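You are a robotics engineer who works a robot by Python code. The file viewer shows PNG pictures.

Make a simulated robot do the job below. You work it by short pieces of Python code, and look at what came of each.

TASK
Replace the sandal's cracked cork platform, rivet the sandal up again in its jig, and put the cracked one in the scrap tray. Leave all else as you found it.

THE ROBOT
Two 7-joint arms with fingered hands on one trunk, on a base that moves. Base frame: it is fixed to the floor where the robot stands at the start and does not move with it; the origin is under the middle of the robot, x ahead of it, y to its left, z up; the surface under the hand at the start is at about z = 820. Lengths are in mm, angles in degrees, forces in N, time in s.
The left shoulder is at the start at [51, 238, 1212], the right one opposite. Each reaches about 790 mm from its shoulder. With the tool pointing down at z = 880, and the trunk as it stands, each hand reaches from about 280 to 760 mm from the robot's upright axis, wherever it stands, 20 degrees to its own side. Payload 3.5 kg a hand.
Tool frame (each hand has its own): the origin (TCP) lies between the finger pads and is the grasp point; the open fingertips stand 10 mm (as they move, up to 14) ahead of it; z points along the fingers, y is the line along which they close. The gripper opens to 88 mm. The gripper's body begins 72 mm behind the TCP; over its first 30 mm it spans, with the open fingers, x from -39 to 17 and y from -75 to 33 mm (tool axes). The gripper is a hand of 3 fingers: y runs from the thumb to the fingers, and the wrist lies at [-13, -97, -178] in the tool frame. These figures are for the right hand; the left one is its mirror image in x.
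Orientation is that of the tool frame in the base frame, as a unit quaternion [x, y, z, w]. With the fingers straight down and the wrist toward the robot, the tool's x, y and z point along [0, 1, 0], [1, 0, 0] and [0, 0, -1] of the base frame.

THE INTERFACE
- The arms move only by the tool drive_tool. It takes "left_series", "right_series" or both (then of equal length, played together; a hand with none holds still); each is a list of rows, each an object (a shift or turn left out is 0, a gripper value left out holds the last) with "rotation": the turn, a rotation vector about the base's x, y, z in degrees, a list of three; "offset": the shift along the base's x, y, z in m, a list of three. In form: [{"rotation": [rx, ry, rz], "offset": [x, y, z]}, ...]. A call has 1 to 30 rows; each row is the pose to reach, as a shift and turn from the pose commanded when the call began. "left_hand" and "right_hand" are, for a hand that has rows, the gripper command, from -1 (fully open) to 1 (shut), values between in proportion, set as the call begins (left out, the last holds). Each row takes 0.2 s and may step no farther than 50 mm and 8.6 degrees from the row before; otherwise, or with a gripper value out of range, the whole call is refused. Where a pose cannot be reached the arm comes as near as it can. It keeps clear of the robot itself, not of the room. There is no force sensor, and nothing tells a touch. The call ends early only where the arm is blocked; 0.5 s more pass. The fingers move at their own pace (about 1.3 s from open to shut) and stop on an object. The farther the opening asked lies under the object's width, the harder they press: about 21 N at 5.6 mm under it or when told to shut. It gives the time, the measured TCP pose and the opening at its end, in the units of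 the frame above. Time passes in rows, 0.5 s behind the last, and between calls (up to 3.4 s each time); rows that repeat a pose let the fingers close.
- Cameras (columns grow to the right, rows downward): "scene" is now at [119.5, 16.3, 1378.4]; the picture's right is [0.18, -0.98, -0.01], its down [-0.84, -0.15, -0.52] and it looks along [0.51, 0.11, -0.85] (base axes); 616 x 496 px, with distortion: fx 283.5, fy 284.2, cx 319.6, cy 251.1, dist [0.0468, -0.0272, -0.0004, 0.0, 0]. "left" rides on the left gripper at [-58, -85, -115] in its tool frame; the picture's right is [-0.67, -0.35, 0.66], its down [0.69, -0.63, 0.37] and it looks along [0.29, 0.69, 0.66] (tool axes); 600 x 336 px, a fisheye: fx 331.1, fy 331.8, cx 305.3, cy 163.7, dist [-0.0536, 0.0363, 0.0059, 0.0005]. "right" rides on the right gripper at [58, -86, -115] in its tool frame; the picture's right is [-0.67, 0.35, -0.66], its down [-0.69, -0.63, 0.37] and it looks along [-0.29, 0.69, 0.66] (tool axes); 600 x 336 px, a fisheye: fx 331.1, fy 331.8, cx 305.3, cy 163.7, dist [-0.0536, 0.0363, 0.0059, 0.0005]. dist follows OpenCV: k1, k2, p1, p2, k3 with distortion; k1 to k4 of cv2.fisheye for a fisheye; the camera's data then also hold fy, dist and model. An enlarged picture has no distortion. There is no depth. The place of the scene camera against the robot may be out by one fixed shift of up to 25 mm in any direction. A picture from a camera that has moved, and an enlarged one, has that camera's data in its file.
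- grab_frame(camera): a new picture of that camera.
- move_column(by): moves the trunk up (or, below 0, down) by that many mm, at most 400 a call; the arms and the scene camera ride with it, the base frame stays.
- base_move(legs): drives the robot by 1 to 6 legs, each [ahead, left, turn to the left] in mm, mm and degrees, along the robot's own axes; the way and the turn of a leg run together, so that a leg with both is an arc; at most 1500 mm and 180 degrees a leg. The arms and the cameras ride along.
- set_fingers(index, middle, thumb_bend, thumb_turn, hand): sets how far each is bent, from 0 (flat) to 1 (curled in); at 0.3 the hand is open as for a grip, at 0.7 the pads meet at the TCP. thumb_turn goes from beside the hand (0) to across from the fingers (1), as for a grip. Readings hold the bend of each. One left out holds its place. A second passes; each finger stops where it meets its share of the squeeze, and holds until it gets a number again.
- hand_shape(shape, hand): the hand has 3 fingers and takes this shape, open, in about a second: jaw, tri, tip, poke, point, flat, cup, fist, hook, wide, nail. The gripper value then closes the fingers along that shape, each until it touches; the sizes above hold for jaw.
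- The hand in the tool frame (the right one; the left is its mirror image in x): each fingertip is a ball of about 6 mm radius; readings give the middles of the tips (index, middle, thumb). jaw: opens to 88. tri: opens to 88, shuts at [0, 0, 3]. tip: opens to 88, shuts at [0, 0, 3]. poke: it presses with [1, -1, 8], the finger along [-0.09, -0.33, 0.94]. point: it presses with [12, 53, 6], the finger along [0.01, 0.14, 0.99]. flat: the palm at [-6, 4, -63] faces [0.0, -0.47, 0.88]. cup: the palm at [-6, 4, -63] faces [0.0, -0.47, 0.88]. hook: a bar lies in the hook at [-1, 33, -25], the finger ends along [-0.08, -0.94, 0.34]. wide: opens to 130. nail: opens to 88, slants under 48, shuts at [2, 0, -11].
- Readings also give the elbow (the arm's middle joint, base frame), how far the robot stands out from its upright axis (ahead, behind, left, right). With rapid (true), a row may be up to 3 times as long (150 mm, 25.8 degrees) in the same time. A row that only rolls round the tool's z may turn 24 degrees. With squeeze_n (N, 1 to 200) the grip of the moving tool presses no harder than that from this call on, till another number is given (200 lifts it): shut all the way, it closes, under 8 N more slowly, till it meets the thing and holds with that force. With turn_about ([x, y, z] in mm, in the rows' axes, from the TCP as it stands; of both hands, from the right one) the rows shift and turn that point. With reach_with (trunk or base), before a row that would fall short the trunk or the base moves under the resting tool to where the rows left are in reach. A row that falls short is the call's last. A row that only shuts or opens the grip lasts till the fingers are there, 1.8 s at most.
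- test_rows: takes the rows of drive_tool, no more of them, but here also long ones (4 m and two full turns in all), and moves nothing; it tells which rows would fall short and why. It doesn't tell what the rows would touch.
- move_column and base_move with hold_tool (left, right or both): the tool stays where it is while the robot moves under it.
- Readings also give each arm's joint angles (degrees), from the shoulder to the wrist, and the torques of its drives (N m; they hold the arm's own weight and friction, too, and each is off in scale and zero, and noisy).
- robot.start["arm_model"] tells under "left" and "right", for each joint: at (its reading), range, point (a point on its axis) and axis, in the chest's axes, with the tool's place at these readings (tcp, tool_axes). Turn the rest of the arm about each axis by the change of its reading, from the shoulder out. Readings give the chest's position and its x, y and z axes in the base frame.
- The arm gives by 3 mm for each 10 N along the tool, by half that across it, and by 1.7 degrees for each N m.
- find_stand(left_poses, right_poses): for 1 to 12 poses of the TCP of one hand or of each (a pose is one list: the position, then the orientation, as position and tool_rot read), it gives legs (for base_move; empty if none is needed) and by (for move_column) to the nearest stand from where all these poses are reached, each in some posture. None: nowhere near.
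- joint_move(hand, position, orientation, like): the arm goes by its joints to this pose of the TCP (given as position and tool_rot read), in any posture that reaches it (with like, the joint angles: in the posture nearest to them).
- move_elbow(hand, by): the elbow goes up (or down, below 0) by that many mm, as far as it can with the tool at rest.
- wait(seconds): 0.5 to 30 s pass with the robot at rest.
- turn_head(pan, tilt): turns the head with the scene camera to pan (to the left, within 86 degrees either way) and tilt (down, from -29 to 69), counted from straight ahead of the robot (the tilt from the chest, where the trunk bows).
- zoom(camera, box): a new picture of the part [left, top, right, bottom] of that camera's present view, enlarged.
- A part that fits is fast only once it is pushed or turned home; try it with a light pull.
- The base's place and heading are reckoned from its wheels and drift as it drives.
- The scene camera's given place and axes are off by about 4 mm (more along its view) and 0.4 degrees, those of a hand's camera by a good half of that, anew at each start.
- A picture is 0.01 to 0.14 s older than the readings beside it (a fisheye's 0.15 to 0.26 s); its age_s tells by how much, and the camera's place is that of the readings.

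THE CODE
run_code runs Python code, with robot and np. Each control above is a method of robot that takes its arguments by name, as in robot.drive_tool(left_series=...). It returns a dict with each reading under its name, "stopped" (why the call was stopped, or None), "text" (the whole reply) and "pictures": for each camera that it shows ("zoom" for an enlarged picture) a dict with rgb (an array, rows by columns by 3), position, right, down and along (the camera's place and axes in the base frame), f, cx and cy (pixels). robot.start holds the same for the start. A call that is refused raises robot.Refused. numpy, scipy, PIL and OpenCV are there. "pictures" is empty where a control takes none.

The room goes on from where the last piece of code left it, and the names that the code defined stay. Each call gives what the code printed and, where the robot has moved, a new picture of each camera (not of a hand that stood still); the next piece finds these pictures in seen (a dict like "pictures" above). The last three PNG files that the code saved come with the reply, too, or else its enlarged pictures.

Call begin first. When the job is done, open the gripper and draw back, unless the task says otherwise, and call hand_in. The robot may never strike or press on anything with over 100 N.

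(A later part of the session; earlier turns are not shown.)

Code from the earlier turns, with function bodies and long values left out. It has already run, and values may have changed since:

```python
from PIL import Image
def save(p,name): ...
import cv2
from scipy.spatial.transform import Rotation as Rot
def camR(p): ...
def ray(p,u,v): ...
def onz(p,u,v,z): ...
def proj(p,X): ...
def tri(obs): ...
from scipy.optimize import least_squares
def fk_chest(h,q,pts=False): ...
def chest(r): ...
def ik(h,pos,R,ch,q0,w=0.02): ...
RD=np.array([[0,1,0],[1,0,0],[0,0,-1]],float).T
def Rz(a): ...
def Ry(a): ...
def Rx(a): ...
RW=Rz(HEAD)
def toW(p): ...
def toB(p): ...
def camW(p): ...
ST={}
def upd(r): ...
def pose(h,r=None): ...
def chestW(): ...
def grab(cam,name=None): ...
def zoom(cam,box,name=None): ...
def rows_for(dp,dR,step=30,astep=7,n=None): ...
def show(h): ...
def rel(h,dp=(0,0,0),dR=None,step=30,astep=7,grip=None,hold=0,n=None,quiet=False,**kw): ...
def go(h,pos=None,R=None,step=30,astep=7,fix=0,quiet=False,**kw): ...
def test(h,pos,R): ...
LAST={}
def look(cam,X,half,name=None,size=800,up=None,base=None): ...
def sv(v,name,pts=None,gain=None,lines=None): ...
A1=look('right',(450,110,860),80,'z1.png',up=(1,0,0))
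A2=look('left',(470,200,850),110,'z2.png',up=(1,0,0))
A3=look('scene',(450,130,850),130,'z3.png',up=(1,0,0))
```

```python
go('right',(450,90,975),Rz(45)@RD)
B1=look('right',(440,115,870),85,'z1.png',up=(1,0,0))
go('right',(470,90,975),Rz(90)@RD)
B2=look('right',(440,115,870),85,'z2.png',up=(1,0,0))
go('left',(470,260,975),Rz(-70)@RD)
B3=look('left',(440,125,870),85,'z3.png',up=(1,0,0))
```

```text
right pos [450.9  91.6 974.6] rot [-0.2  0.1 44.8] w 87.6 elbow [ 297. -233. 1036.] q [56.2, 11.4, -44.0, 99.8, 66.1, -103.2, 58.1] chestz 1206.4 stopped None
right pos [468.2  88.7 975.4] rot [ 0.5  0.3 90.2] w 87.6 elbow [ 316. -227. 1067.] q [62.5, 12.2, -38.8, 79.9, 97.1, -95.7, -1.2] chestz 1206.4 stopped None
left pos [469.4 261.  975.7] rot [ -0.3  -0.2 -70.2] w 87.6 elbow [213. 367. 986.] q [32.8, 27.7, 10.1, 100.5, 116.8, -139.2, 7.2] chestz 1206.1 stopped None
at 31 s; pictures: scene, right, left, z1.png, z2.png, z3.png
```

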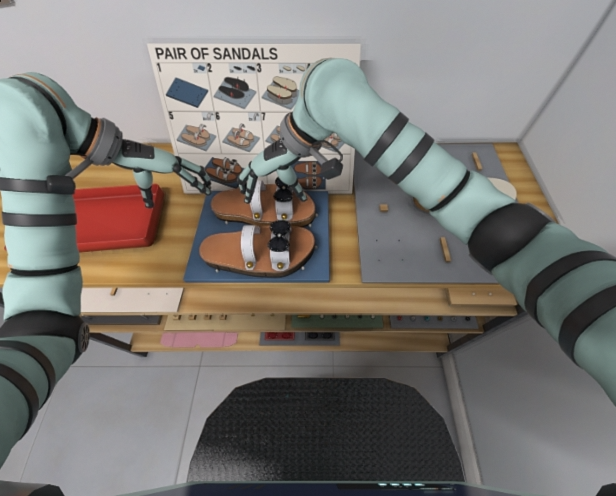

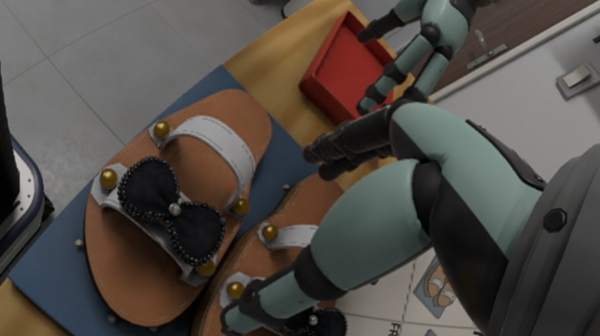

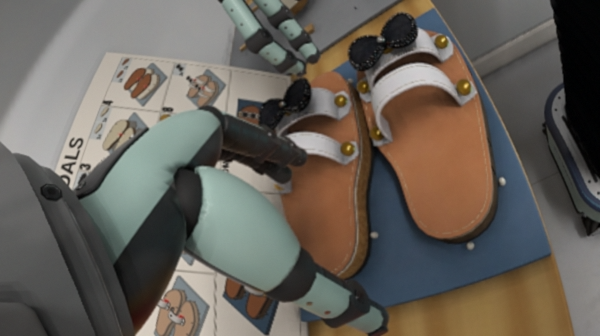

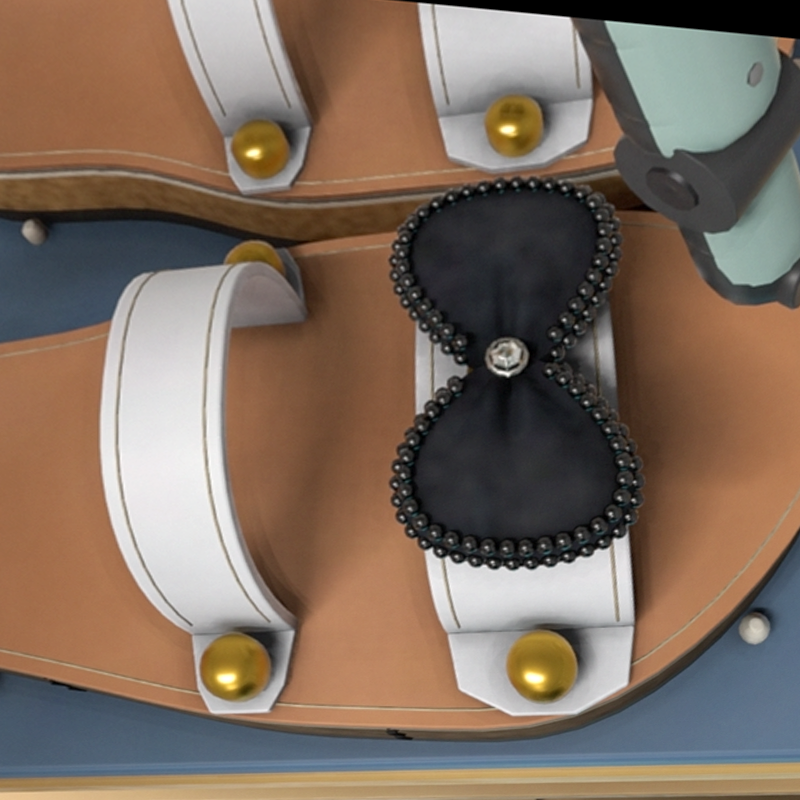

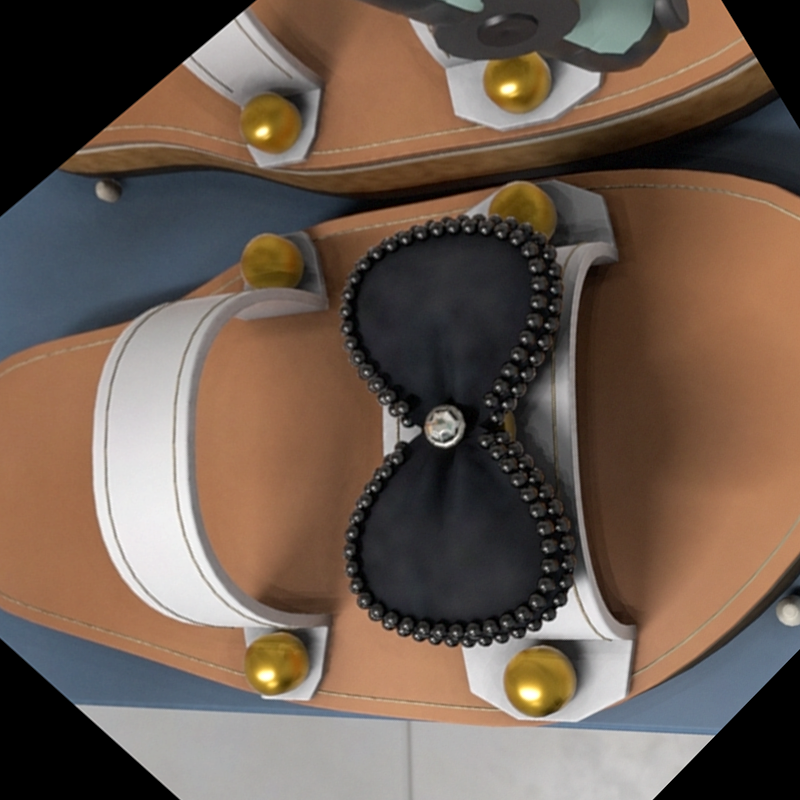

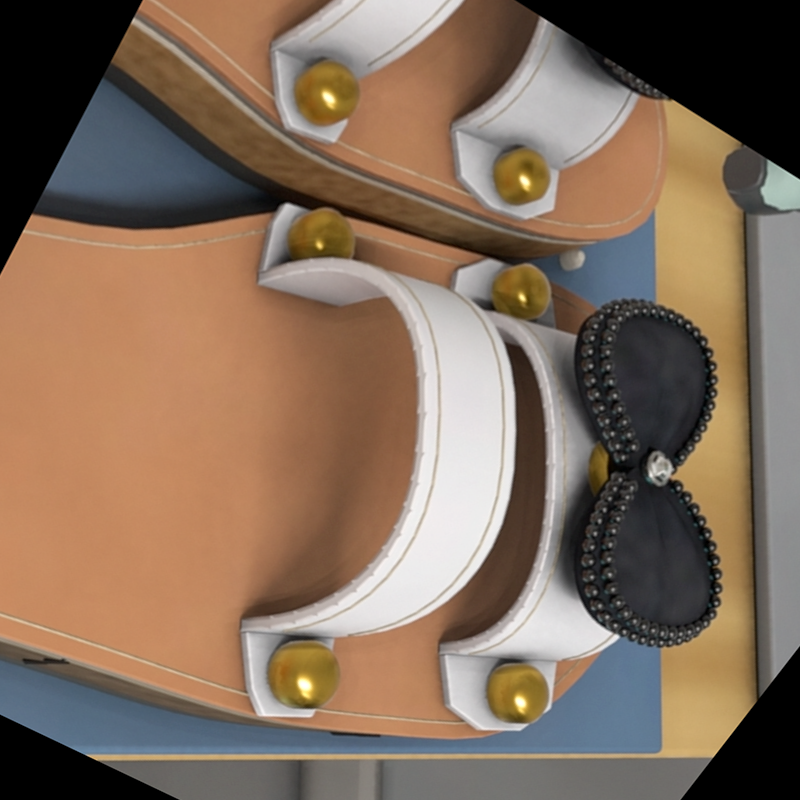

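```python
def goldblob(v,u,w,rad=70):
    im=np.asarray(v['rgb']).astype(np.uint8); hsv=cv2.cvtColor(cv2.GaussianBlur(im,(0,0),1.2),cv2.COLOR_RGB2HSV)
    m=((hsv[...,0]>=16)&(hsv[...,0]<=35)&(hsv[...,1]>150)).astype(np.uint8)
    m=cv2.morphologyEx(m,cv2.MORPH_CLOSE,np.ones((5,5)))
    yy,xx=np.mgrid[:m.shape[0],:m.shape[1]]; m[(xx-u)**2+(yy-w)**2>rad**2]=0
    cs,_=cv2.findContours(m,cv2.RETR_EXTERNAL,cv2.CHAIN_APPROX_NONE)
    c=max(cs,key=cv2.contourArea); h=cv2.convexHull(c); M=cv2.moments(h)
    return M['m10']/M['m00'],M['m01']/M['m00'],2*np.sqrt(M['m00']/np.pi)
OBS={'RN':[(A1,168,736),(B1,235,666),(B2,276,663),(B3,304,674)],
'FN':[(A1,504,733),(B1,541,665),(B2,540,680),(B3,517,692)],
'RF':[(B2,272,262),(B3,321,238)],
'FF':[(B3,520,291)],
'oRN':[(A1,212,164),(A2,599,273),(B1,260,149),(B2,270,122),(B3,327,91)],
'oFN':[(A1,486,134),(B1,513,126),(B2,517,81),(B3,522,176)]}
for k,l in OBS.items():
    for i,(v,u,w) in enumerate(l):
        g=goldblob(v,u,w,50); print(k,u,w,np.round(g,1))
OBS['FF'].append((B2,523,213))
OBS['gem']=[(A1,452,385),(B1,507,357),(B2,445,425),(B3,657,467)]
OBS['pinT']=[(A1,758,693),(B1,754,628),(B2,793,608)]
OBS['c1']=[(A1,257,352),(B1,305,320),(B2,328,309)]
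OBS['c2']=[(A1,609,688),(B1,634,626),(B2,635,640)]
OBS['pinO']=[(A2,317,279),(B1,34,231),(B2,108,189)]
for k,l in OBS.items(): print(k,*tri(l))
```

```text
RN 168 736 [166.8 735.9  73.3]
RN 235 666 [234.3 666.8  64.2]
RN 276 663 [275.3 662.7  60.6]
RN 304 674 [304.2 674.4  65.9]
FN 504 733 [503.3 733.8  75.1]
FN 541 665 [541.3 665.7  66.7]
FN 540 680 [538.3 681.1  65.7]
FN 517 692 [516.5 693.   56.6]
RF 272 262 [272.  263.   56.1]
RF 321 238 [320.9 235.9  56.7]
FF 520 291 [519.6 292.6  52.7]
oRN 212 164 [211.7 164.6  60.1]
oRN 599 273 [599.  274.2  43.9]
oRN 260 149 [260.6 148.3  54.5]
oRN 270 122 [270.1 122.9  57.3]
oRN 327 91 [326.7  93.2  60.1]
oFN 486 134 [486.3 134.4  61.6]
oFN 513 126 [513.6 125.2  55.8]
oFN 517 81 [516.6  81.3  59.5]
oFN 522 176 [520.7 176.6  51.6]
RN [383.87 148.73 868.43] [1.81 1.59 2.22 1.04]
FN [381.91  87.73 867.53] [2.28 2.02 2.56 3.31]
RF [472.09 146.99 870.43] [1.01 1.01]
FF [473.89  86.11 869.94] [3.08 3.08]
oRN [504.5  147.73 872.85] [0.84 1.16 0.87 1.22 2.13]
oFN [501.68  87.62 873.02] [1.15 1.62 2.66 3.69]
gem [428.33  88.2  909.39] [1.74 1.74 2.39 3.4 ]
pinT [396.3   44.11 824.03] [1.93 1.4  1.14]
c1 [463.84 139.07 861.29] [1.17 1.23 1.3 ]
c2 [391.48  70.42 857.04] [2.2  1.38 1.81]
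pinO [509.35 222.63 841.27] [0.74 0.8  1.45]
at 31 s; pictures: none, as the robot has not moved
```

```python
CAL={'left':np.zeros(6),'right':np.zeros(6)}
def corr(v,c=None):
    # returns the view with mount correction applied (raw pose kept in 'raw')
    if v.get('cam') not in CAL: return v
    c=CAL[v['cam']] if c is None else c
    raw=v.get('raw') or {k:np.array(v[k]) for k in ['position','right','down','along']}
    tp,tR=v['tool']; dR=tR@Rot.from_rotvec(np.radians(c[3:])).as_matrix()@tR.T
    o=dict(v); o['raw']=raw; o['position']=raw['position']+tR@c[:3]
    for k in ['right','down','along']: o[k]=dR@raw[k]
    return o
def BA(OBS,sp=2.5,sr=0.3,sm=0.3,perview=False,verbose=True):
    names=[k for k in OBS if len(OBS[k])>=2]; X0=np.array([tri(OBS[k])[0] for k in names])
    views=[]; 
    for k in names:
        for v,u,w in OBS[k]:
            if not any(v is x for x in views): views.append(v)
    vid={id(v):i for i,v in enumerate(views)}
    rawv=[corr(v,np.zeros(6)) for v in views]
    data=[(j,vid[id(v)],ray(rawv[vid[id(v)]],u,w)[1]) for j,k in enumerate(names) for v,u,w in OBS[k]]
    nv=len(views)
    def f(x,det=False):
        cal={'left':x[:6],'right':x[6:12]}; X=x[12:12+3*len(names)].reshape(-1,3); res=[]
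        pv=x[12+3*len(names):].reshape(-1,6) if perview else np.zeros((nv,6))
        oo=[];RR=[]
        for i,v in enumerate(rawv):
            tp,tR=v['tool']; c=cal[v['cam']]
            oo.append(v['position']+tR@c[:3]+pv[i,:3]); RR.append(Rot.from_rotvec(np.radians(pv[i,3:])).as_matrix()@tR@Rot.from_rotvec(np.radians(c[3:])).as_matrix()@tR.T)
        for j,i,d in data:
            d=RR[i]@d; e=X[j]-oo[i]; res.append(e-d*(e@d))
        res=np.array(res)
        if det: return res,pv
        pr=np.r_[x[:3]/sp,x[3:6]/sr,x[6:9]/sp,x[9:12]/sr]
        if perview: pr=np.r_[pr,(pv[:,:3]/0.3).ravel(),(pv[:,3:]/0.08).ravel()]
        return np.r_[res.ravel()/sm,pr]
    x0=np.r_[CAL['left'],CAL['right'],X0.ravel(),np.zeros(6*nv if perview else 0)]
    s=least_squares(f,x0,loss='soft_l1',f_scale=2)
    res,pv=f(s.x,True); X=s.x[12:12+3*len(names)].reshape(-1,3)
    if verbose:
        print('left',s.x[:6],'right',s.x[6:12])
        for j,k in enumerate(names): print(k,X[j],np.array([np.linalg.norm(r) for r,d in zip(res,data) if d[0]==j]))
        if perview: print(pv)
    return s.x[:6],s.x[6:12],dict(zip(names,X))
cl,cr,PT=BA(OBS)
```

```text
left [ 3.59 -3.03 -2.81 -0.08 -0.32 -1.01] right [-1.31  1.06  1.72 -0.19  0.35  1.27]
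RN [387.49 149.02 868.14] [0.54 0.81 1.26 0.32]
FN [384.67  88.   868.33] [0.84 0.56 1.12 0.71]
RF [476.9  148.09 868.26] [0.5 0.5]
FF [478.33  86.77 868.4 ] [0.39 0.39]
oRN [510.83 147.48 867.97] [0.93 1.18 0.39 1.45 0.24]
oFN [506.82  86.29 868.68] [0.59 0.16 0.66 0.13]
gem [431.51  87.5  908.35] [0.8  0.2  0.55 0.16]
pinT [396.64  44.71 827.87] [0.65 0.46 0.14]
c1 [465.15 136.16 864.26] [0.06 0.52 0.48]
c2 [392.55  70.31 860.24] [0.99 0.45 0.57]
pinO [515.55 225.58 834.07] [0.45 2.88 0.74]
at 31 s; pictures: none, as the robot has not moved
```

```python
CAL['left']=cl; CAL['right']=cr
_look=look
def look(cam,X,half,name=None,size=800,up=None):
    X=np.array(X,float); sh=np.zeros(3)
    base=grab(cam)
    if cam in CAL:
        b=dict(base); b['cam']=cam; b['tool']=pose(cam); b=corr(b)
        uv=proj(b,X)[0]; o,d=ray(base,*uv); X=o+d*np.linalg.norm(X-b['position'])
    v=_look(cam,X,half,None,size,up,base)
    if v is None: return None
    v=corr(v); v['st']=dict(ST)
    if name: sv(v,name)
    LAST[cam]=v
    return v
def shape(h,s):
    r=upd(robot.hand_shape(shape=s,hand=h)); print(s,ST[h+'_gripper_width'],ST[h+'_bend'],ST[h+'_fingertips'])
def grip(h,g,n=1,**kw):
    r=rel(h,grip=g,hold=n-1,quiet=True,**kw); print('grip',g,'w',ST[h+'_gripper_width'],ST[h+'_bend'],ST[h+'_fingertips'],pose(h)[0].round(1))
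    return r
def gv(w,full=88): return 1-2*w/full
shape('right','tip'); grip('right',gv(20))
p,_=pose('right')
v=look('right',p+[0,0,10],45,'z1.png'); v=look('left',p+[0,0,20],60,'z2.png'); v=look('scene',p+[0,0,20],70,'z3.png')
```

```text
tip 87.6 [0.3, 0.92, 0.33, 0.97] [[1.2, 49.4, 2.7], [-6.5, -3.3, -38.6], [0.2, -50.1, 0.6]]
grip 0.5454545454545454 w 19.7 [0.7, 0.94, 0.63, 1.0] [[2.9, 7.8, 0.9], [-7.4, -3.0, -41.1], [0.7, -10.7, 1.5]] [468.   89.  975.6]
at 34 s; pictures: scene, right, z1.png, z2.png, z3.png
```

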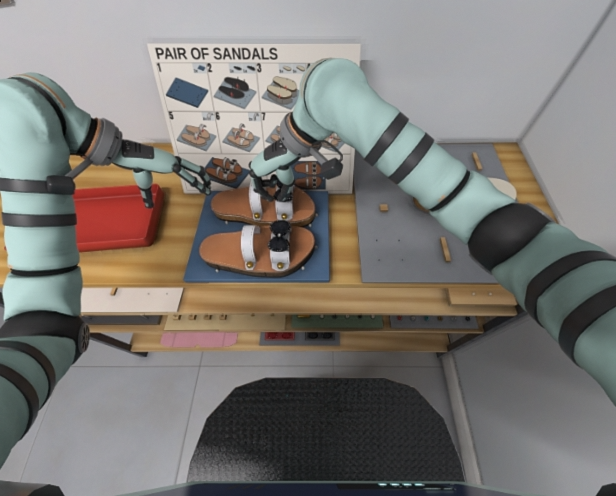

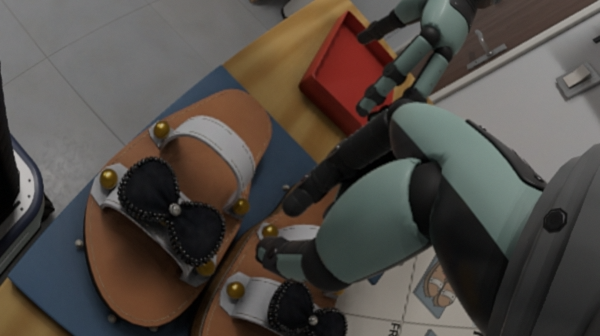

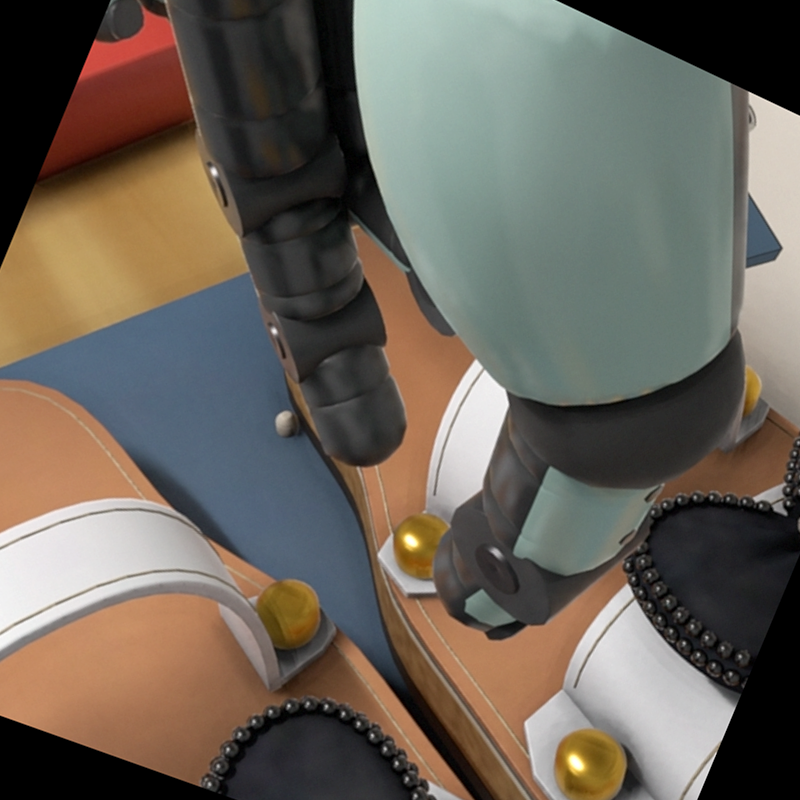

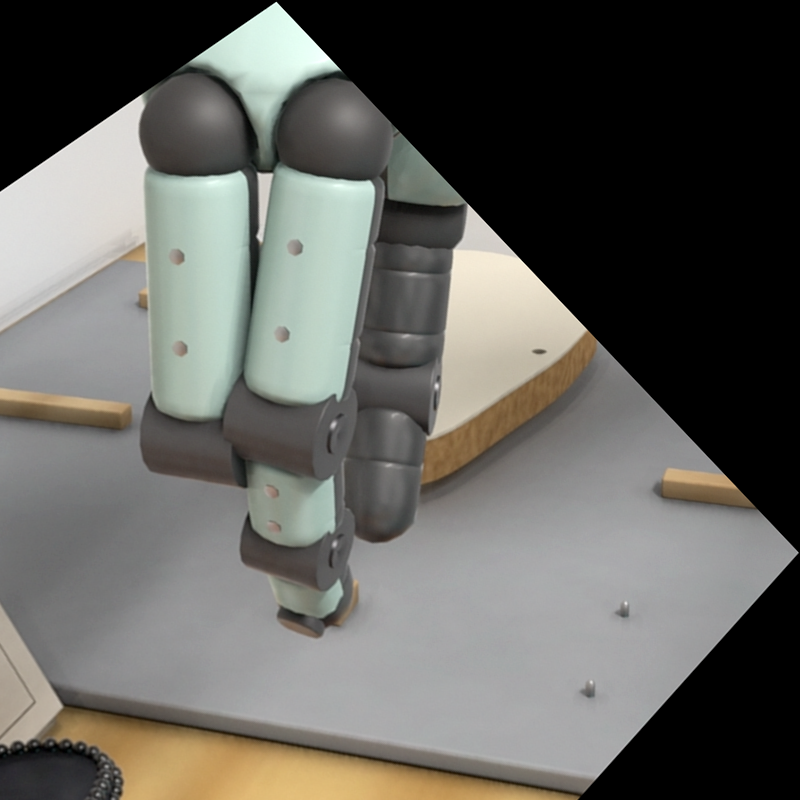

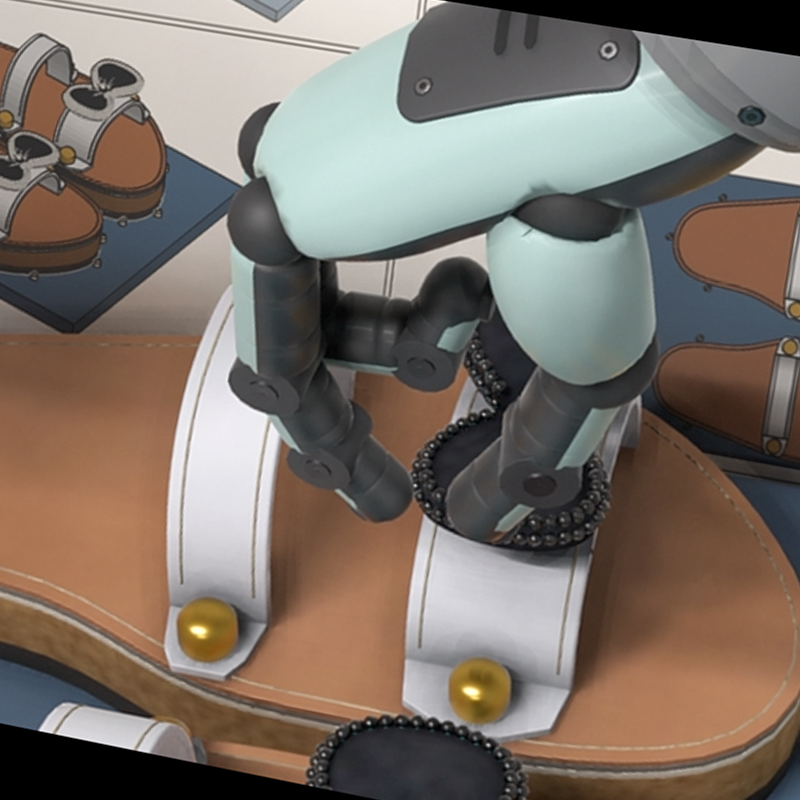

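```python
RL=Rx(-40)@Rz(-80)@RD
q,e,ea,P=ik('left',(470,300,925),RL,chestW(),ST['left_joint angles']); print(q,e,ea,P)
test('left',(470,300,925),RL)
```

```text
[  32.92   24.14   28.83   63.09  144.24 -144.88  -21.02] 0.008160197312173146 0.0039712756343614685 [[  33.26  175.85 1203.9 ]
 [  44.3   242.3  1205.99]
 [  87.41  274.99 1133.63]
 [ 209.56  359.85  981.58]
 [ 293.19  404.79  967.74]
 [ 465.68  489.13  998.53]
 [ 471.44  435.82  985.84]]
every row is in reach
left fingertips at the last pose, as now bent (base frame): [[554.0, 117.0, 954.0], [567.0, 113.0, 952.0], [570.0, 193.0, 892.0]]
at 34 s; pictures: scene
```

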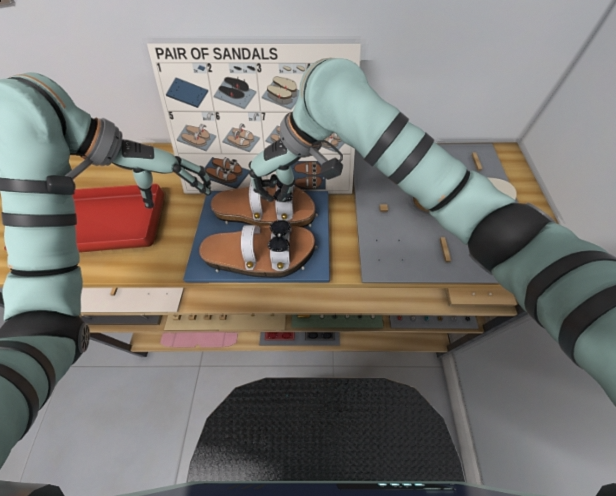

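```python
go('left',(470,300,975),RL)
go('left',(470,300,920),RL)
C1=look('left',(431,130,880),70,'z1.png')
C2=look('left',(387,148,868),25,'z2.png')
C3=look('left',(477,148,868),25,'z3.png')
```

```text
left pos [471.5 298.  972.8] rot [-33.2 -27.8 -76.5] w 87.6 elbow [203. 379. 990.] q [31.8, 28.4, 24.1, 71.8, 148.7, -138.6, -15.8] chestz 1206.1 stopped None
left pos [469.  301.4 921.5] rot [-33.2 -27.9 -76.5] w 87.6 elbow [203. 366. 981.] q [31.1, 25.8, 25.5, 63.9, 144.4, -140.3, -24.6] chestz 1206.1 stopped None
at 38 s; pictures: scene, left, z1.png, z2.png, z3.png
```

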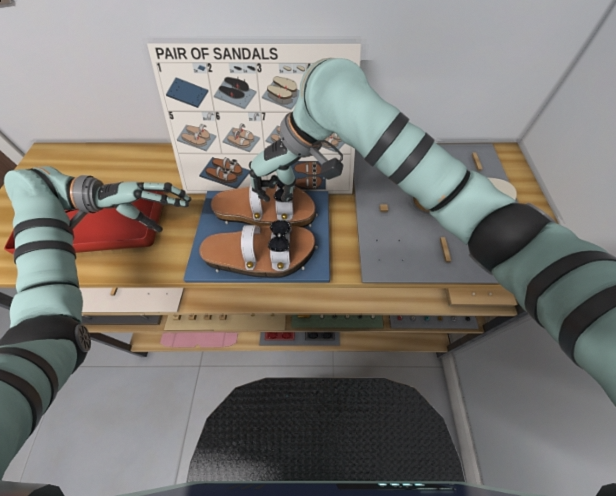

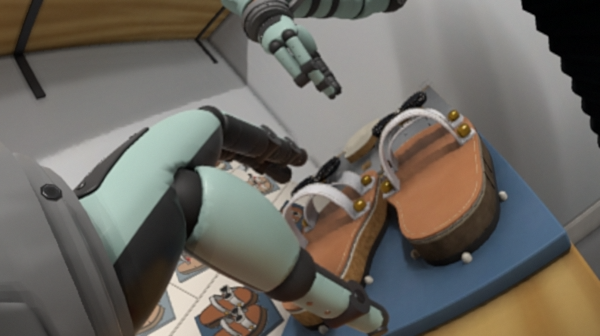

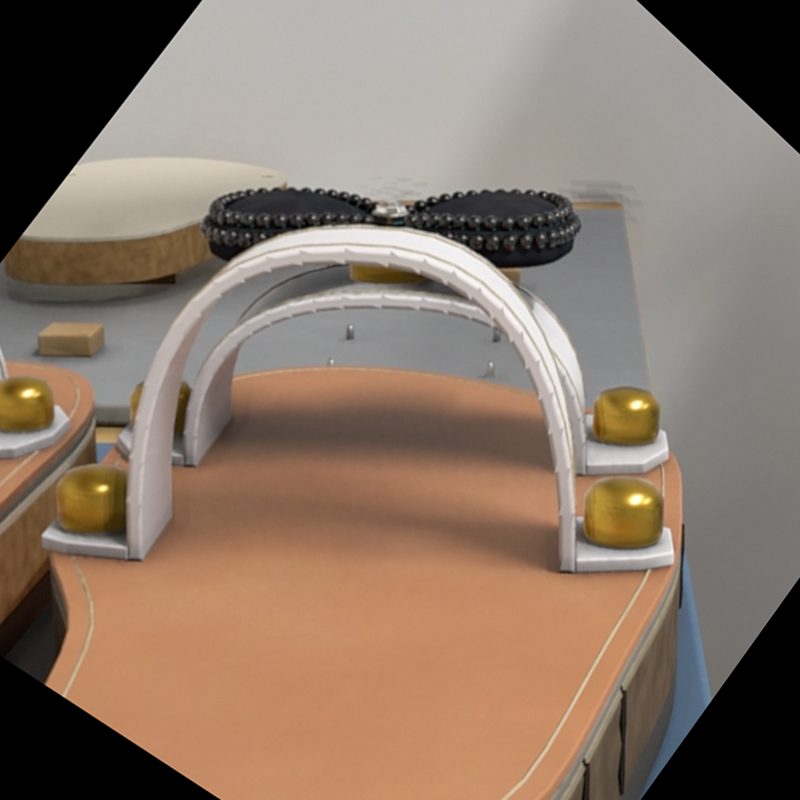

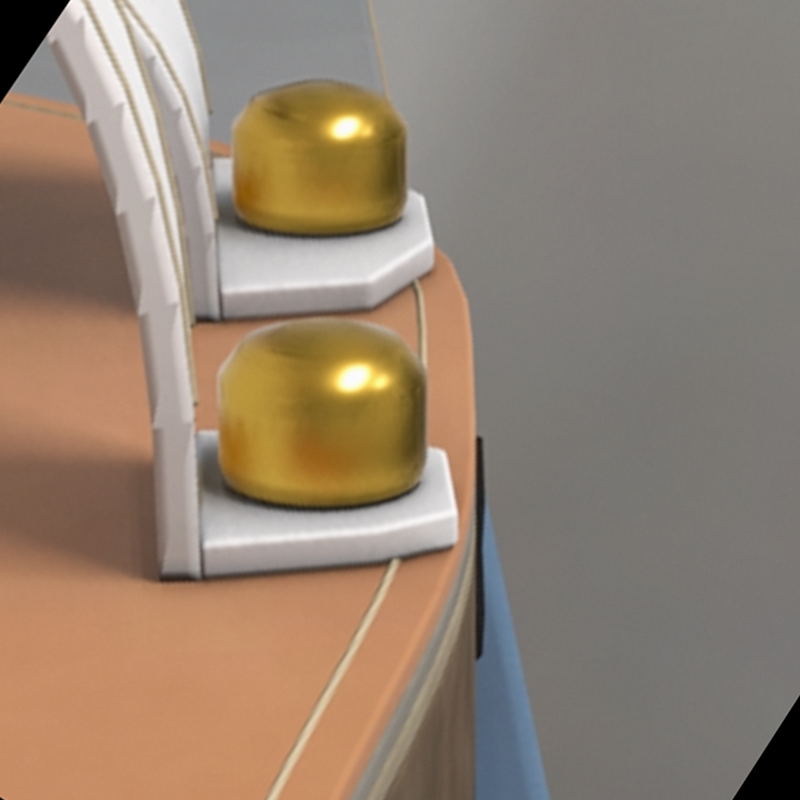

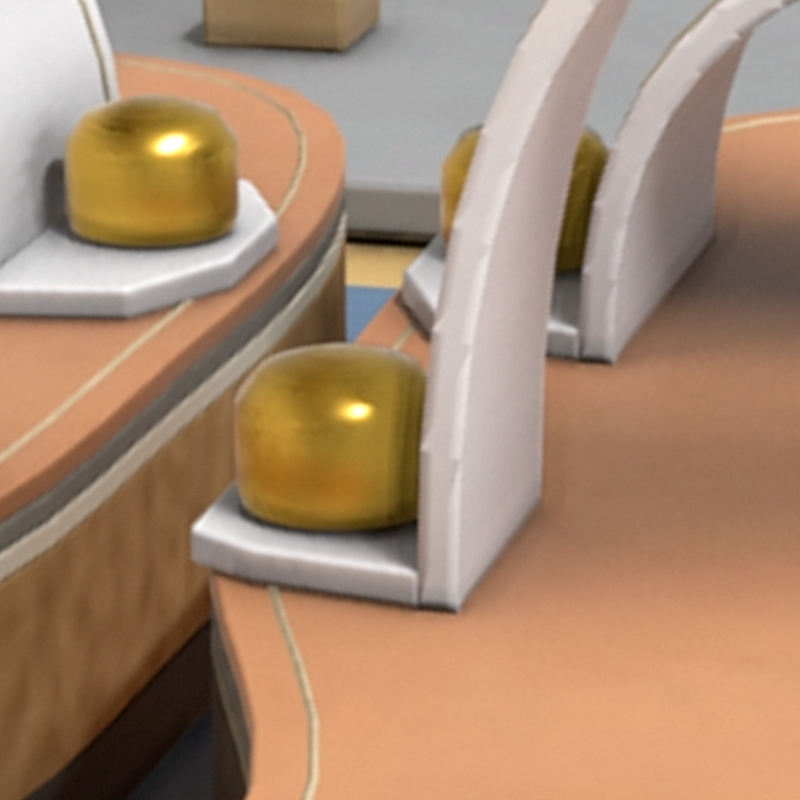

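```python
go('right',(430,120,960),Rz(0)@RD)
p,_=pose('right')
def tips(h):
    p,R=pose(h); return np.array(ST[h+'_fingertips'])@R.T+p
def montage(ims,name,w=500):
    ims=[cv2.resize(np.asarray(Image.open(i)) if isinstance(i,str) else i,(w,w),interpolation=cv2.INTER_AREA) for i in ims]
    Image.fromarray(np.hstack(ims)).save(name)
grip('right',gv(26))
v=look('left',p+[0,0,15],40); sv(v,'z1.png',pts=tips('right'))
shape('right','nail'); grip('right',gv(13))
v=look('left',p+[0,0,15],40); sv(v,'z2.png',pts=tips('right'))
shape('right','jaw'); grip('right',gv(13))
v=look('left',p+[0,0,15],40); sv(v,'z3.png',pts=tips('right'))
```

```text
right pos [431.2 120.9 959.6] rot [-0.2 -0.   0.2] w 19.9 elbow [ 302. -168. 1057.] q [64.0, 1.4, -57.4, 92.6, 65.4, -132.8, 125.3] chestz 1207.4 stopped None
grip 0.40909090909090906 w 24.5 [0.58, 0.93, 0.6, 1.0] [[0.3, 18.0, 3.5], [-7.6, -2.6, -40.6], [0.2, -19.1, 2.8]] [431.2 120.7 959.8]
nail 76.5 [0.32, 0.93, 0.34, 0.98] [[0.1, 48.3, 2.2], [-7.6, -2.6, -40.6], [-0.1, -48.7, 2.0]]
grip 0.7045454545454546 w 13.2 [0.73, 0.93, 0.5, 1.0] [[1.9, 13.2, -11.3], [-7.5, -3.4, -38.9], [2.2, -12.9, -12.3]] [431.3 120.6 959.8]
jaw 78.7 [0.32, 0.34, 0.35, 0.98] [[3.9, 49.9, 2.8], [-9.7, 46.4, 4.2], [1.6, -47.9, 1.8]]
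grip 0.7045454545454546 w 14.2 [0.65, 0.64, 0.64, 1.0] [[5.8, 12.4, 3.0], [-10.5, 12.8, 2.6], [-0.5, -12.8, 2.1]] [431.3 120.6 959.8]
at 48 s; pictures: scene, right, z1.png, z2.png, z3.png
```

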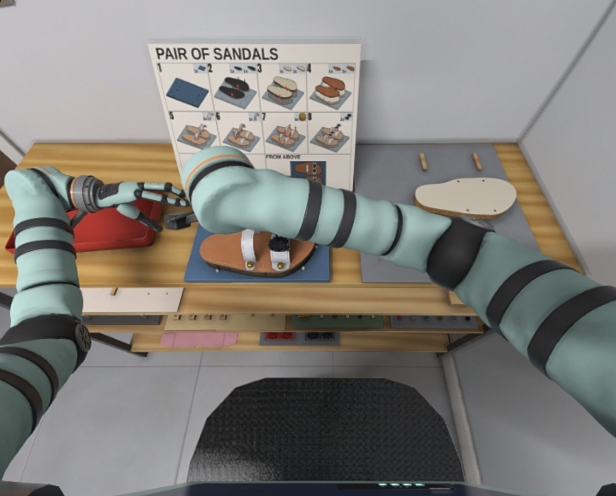

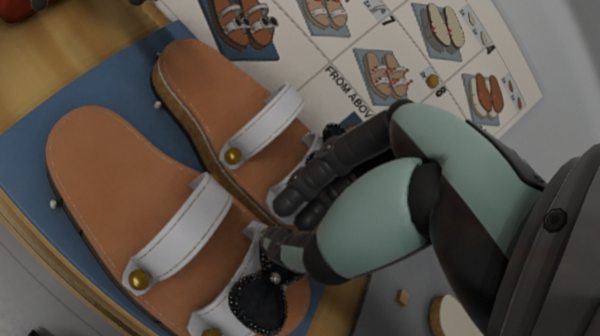

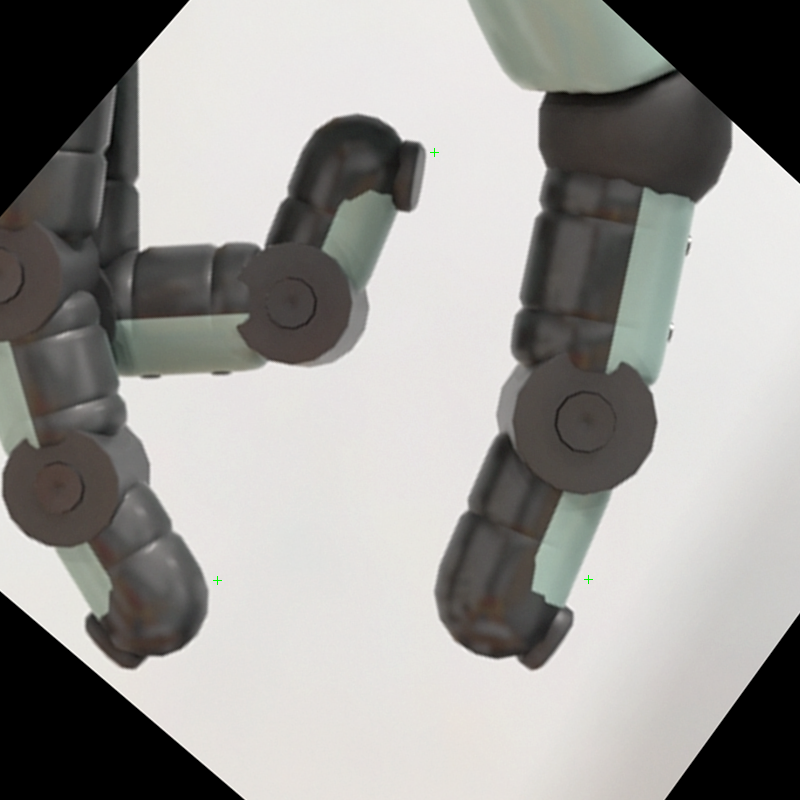

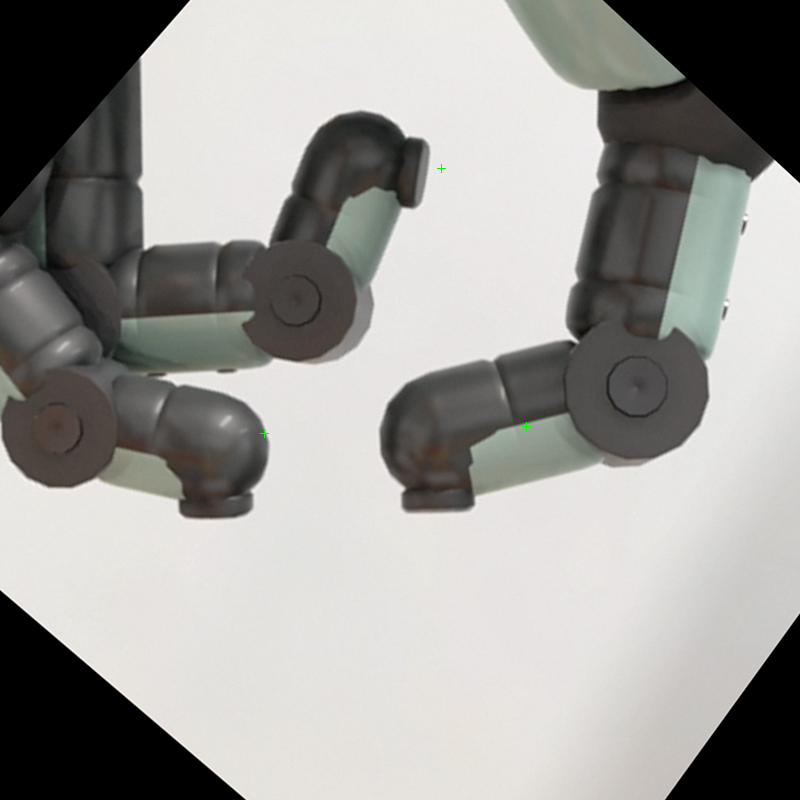

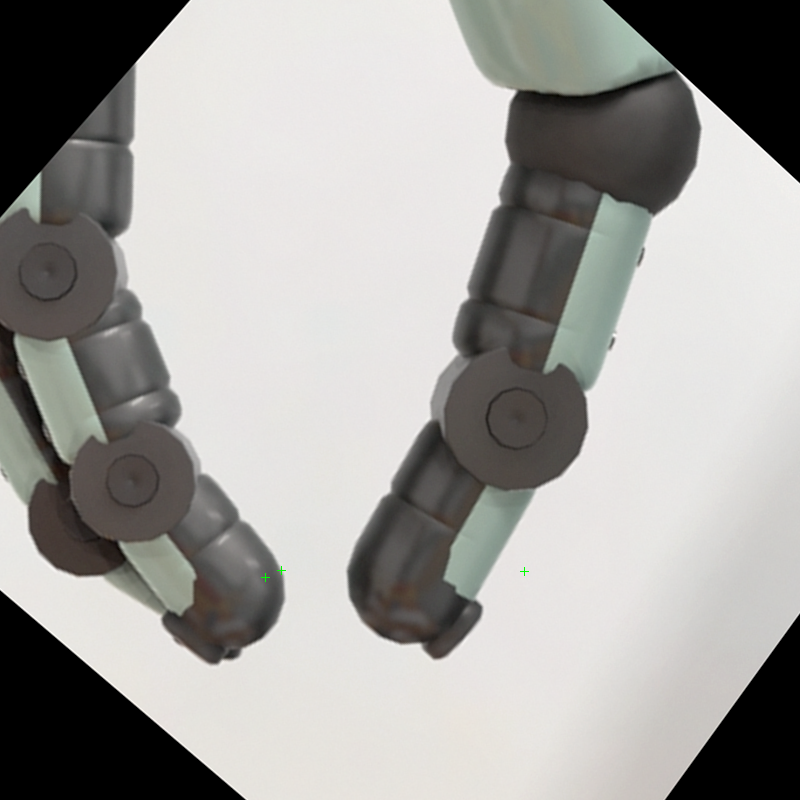

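```python
upd(robot.wait(seconds=1)); print(ST['right_gripper_width'],ST['right_bend'],ST['right_fingertips'],pose('right')[0])
v=look('left',p+[0,0,15],40); sv(corr(v,np.zeros(6)),'z1.png',pts=tips('right'))
v=look('right',p+[0,0,0],30); sv(corr(v,np.zeros(6)),'z2.png',pts=tips('right')); print(proj(v,tips('right')))
print(robot.grab_frame(camera='left').keys())
```

```text
13.9 [0.65, 0.64, 0.64, 1.0] [[5.8, 12.4, 3.0], [-10.2, 11.5, 3.0], [-0.4, -12.5, 1.2]] [431.27 120.62 959.8 ]
[[251.13 357.27]
 [424.29 280.69]
 [505.6  508.76]]
dict_keys(['stopped', 'text', 'taken', 'pictures'])
at 49 s; pictures: scene, z1.png, z2.png
```

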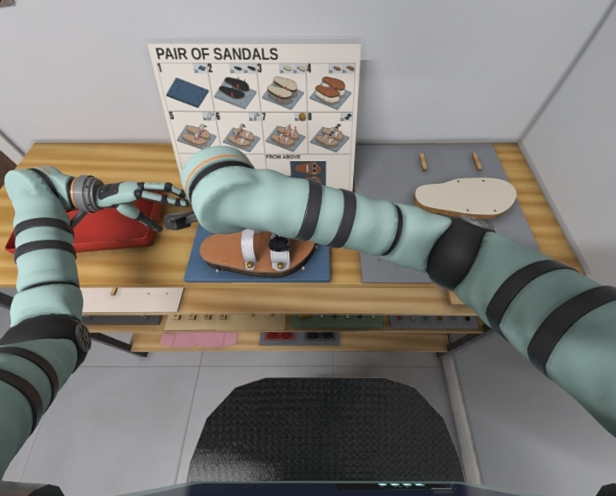

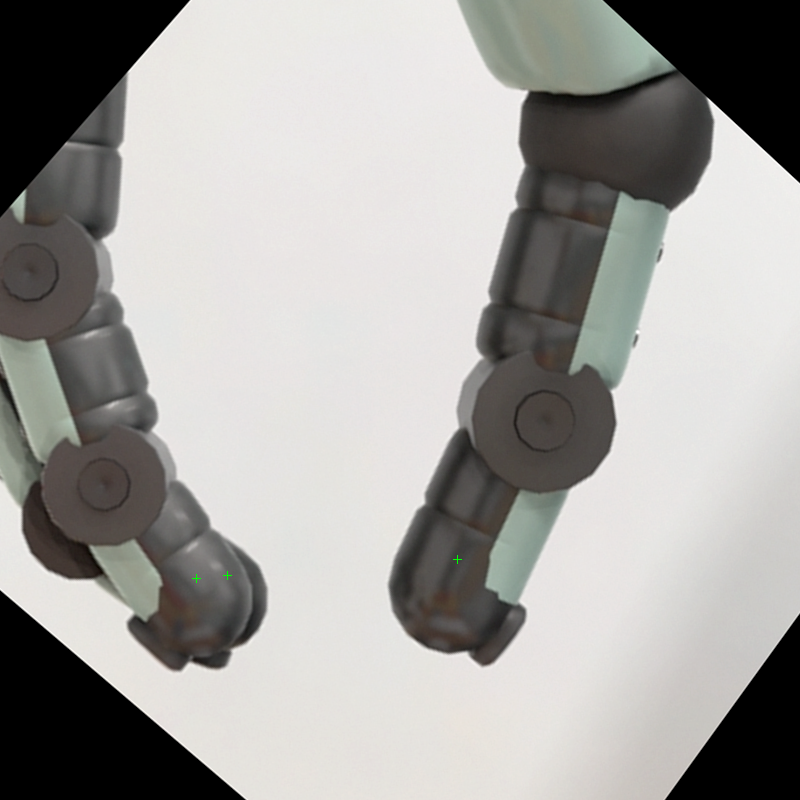

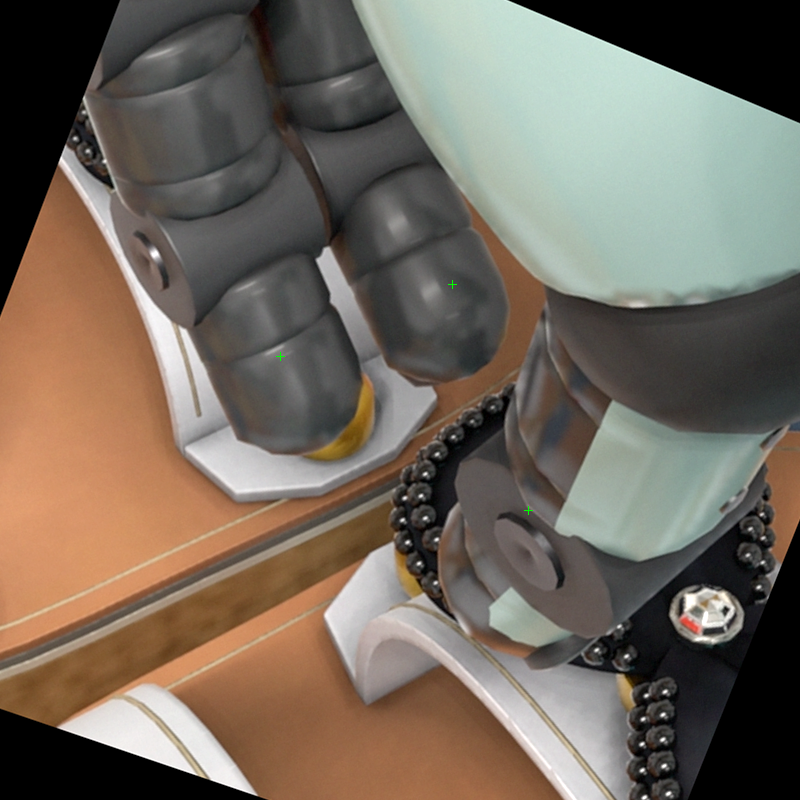

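```python
CAL['left']=np.zeros(6); CAL['right']=np.zeros(6)
DIRTY=[True]
def upd(r):
    if 'left_position' in r: ST.update({k:v for k,v in r.items() if k!='pictures'}); DIRTY[0]=True
    return r
def settle(t=0.8):
    if DIRTY[0]: upd(robot.wait(seconds=t)); DIRTY[0]=False
_look2=look
def look(*a,**k):
    settle(); return _look2(*a,**k)
def grip(h,g,n=1,**kw):
    r=rel(h,grip=g,hold=n-1,quiet=True,**kw); settle(1.0); print('grip',round(g,3),'w',ST[h+'_gripper_width'],ST[h+'_bend'],ST[h+'_fingertips'],pose(h)[0].round(1))
    return r
CAPS={k:PT[k].copy() for k in ['RN','FN','RF','FF','oRN','oFN']}
VIEWS=[]
def calview(h,pos,R,name=None):
    go(h,pos,R,quiet=True)
    v=look(h,(445,118,868),88,name,up=(1,0,0),size=900); VIEWS.append(v); show(h); return v
shape('right','tip'); grip('right',gv(30))
calview('right',(440,100,955),Rz(10)@RD,'a1.png')
calview('right',(490,100,955),Rz(50)@RD,'a2.png')
calview('right',(490,120,955),Rz(90)@RD,'a3.png')
calview('right',(480,60,955),Rx(15)@Rz(90)@RD,'a4.png')
calview('right',(460,110,1010),Rz(75)@RD,'a5.png')
calview('right',(440,20,945),Rx(25)@Rz(60)@RD,'a6.png')
montage(['a1.png','a2.png','a3.png'],'z1.png',600); montage(['a4.png','a5.png','a6.png'],'z2.png',600)
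```

```text
tip 80.0 [0.31, 0.91, 0.32, 1.0] [[1.6, 48.9, 1.1], [-8.5, -2.5, -37.6], [1.3, -49.0, 1.9]]
grip 0.318 w 30.3 [0.56, 0.93, 0.57, 1.0] [[-0.4, 21.1, 3.1], [-8.8, -3.2, -40.3], [-0.6, -22.4, 2.6]] [431.3 120.6 959.8]
right pos [441.7  99.6 954.8] rot [-0.1 -0.2  9.9] w 30.3 elbow [ 310. -205. 1058.] q [63.2, 8.9, -58.1, 97.8, 62.9, -120.8, 111.0] chestz 1207.5 stopped None
right pos [489.3 100.2 953.1] rot [ 0.4 -0.  50. ] w 30.3 elbow [ 324. -246. 1085.] q [66.2, 17.7, -55.1, 87.9, 70.3, -80.6, 47.1] chestz 1207.5 stopped None
right pos [489.3 120.4 954.9] rot [-0.4 -0.1 89.9] w 30.3 elbow [ 333. -211. 1100.] q [70.7, 12.0, -50.6, 68.2, 100.0, -80.6, -9.4] chestz 1207.5 stopped None
right pos [480.2  58.3 957. ] rot [ 11.8 -11.8  89.5] w 30.3 elbow [ 300. -290. 1050.] q [56.0, 22.9, -41.9, 83.4, 104.7, -74.2, -20.4] chestz 1208.3 stopped None
right pos [ 460.8  111.7 1008.6] rot [-0.3  0.2 74.9] w 30.3 elbow [ 341. -245. 1123.] q [73.0, 19.6, -53.2, 87.6, 92.3, -81.5, 22.2] chestz 1207.2 stopped None
right pos [439.2  17.2 944.9] rot [ 22.9 -13.4  59. ] w 30.4 elbow [ 240. -368. 1011.] q [39.5, 34.9, -41.9, 108.6, 78.0, -54.0, 14.2] chestz 1206.4 stopped None
at 66 s; pictures: scene, right, a6.png, z1.png, z2.png
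```

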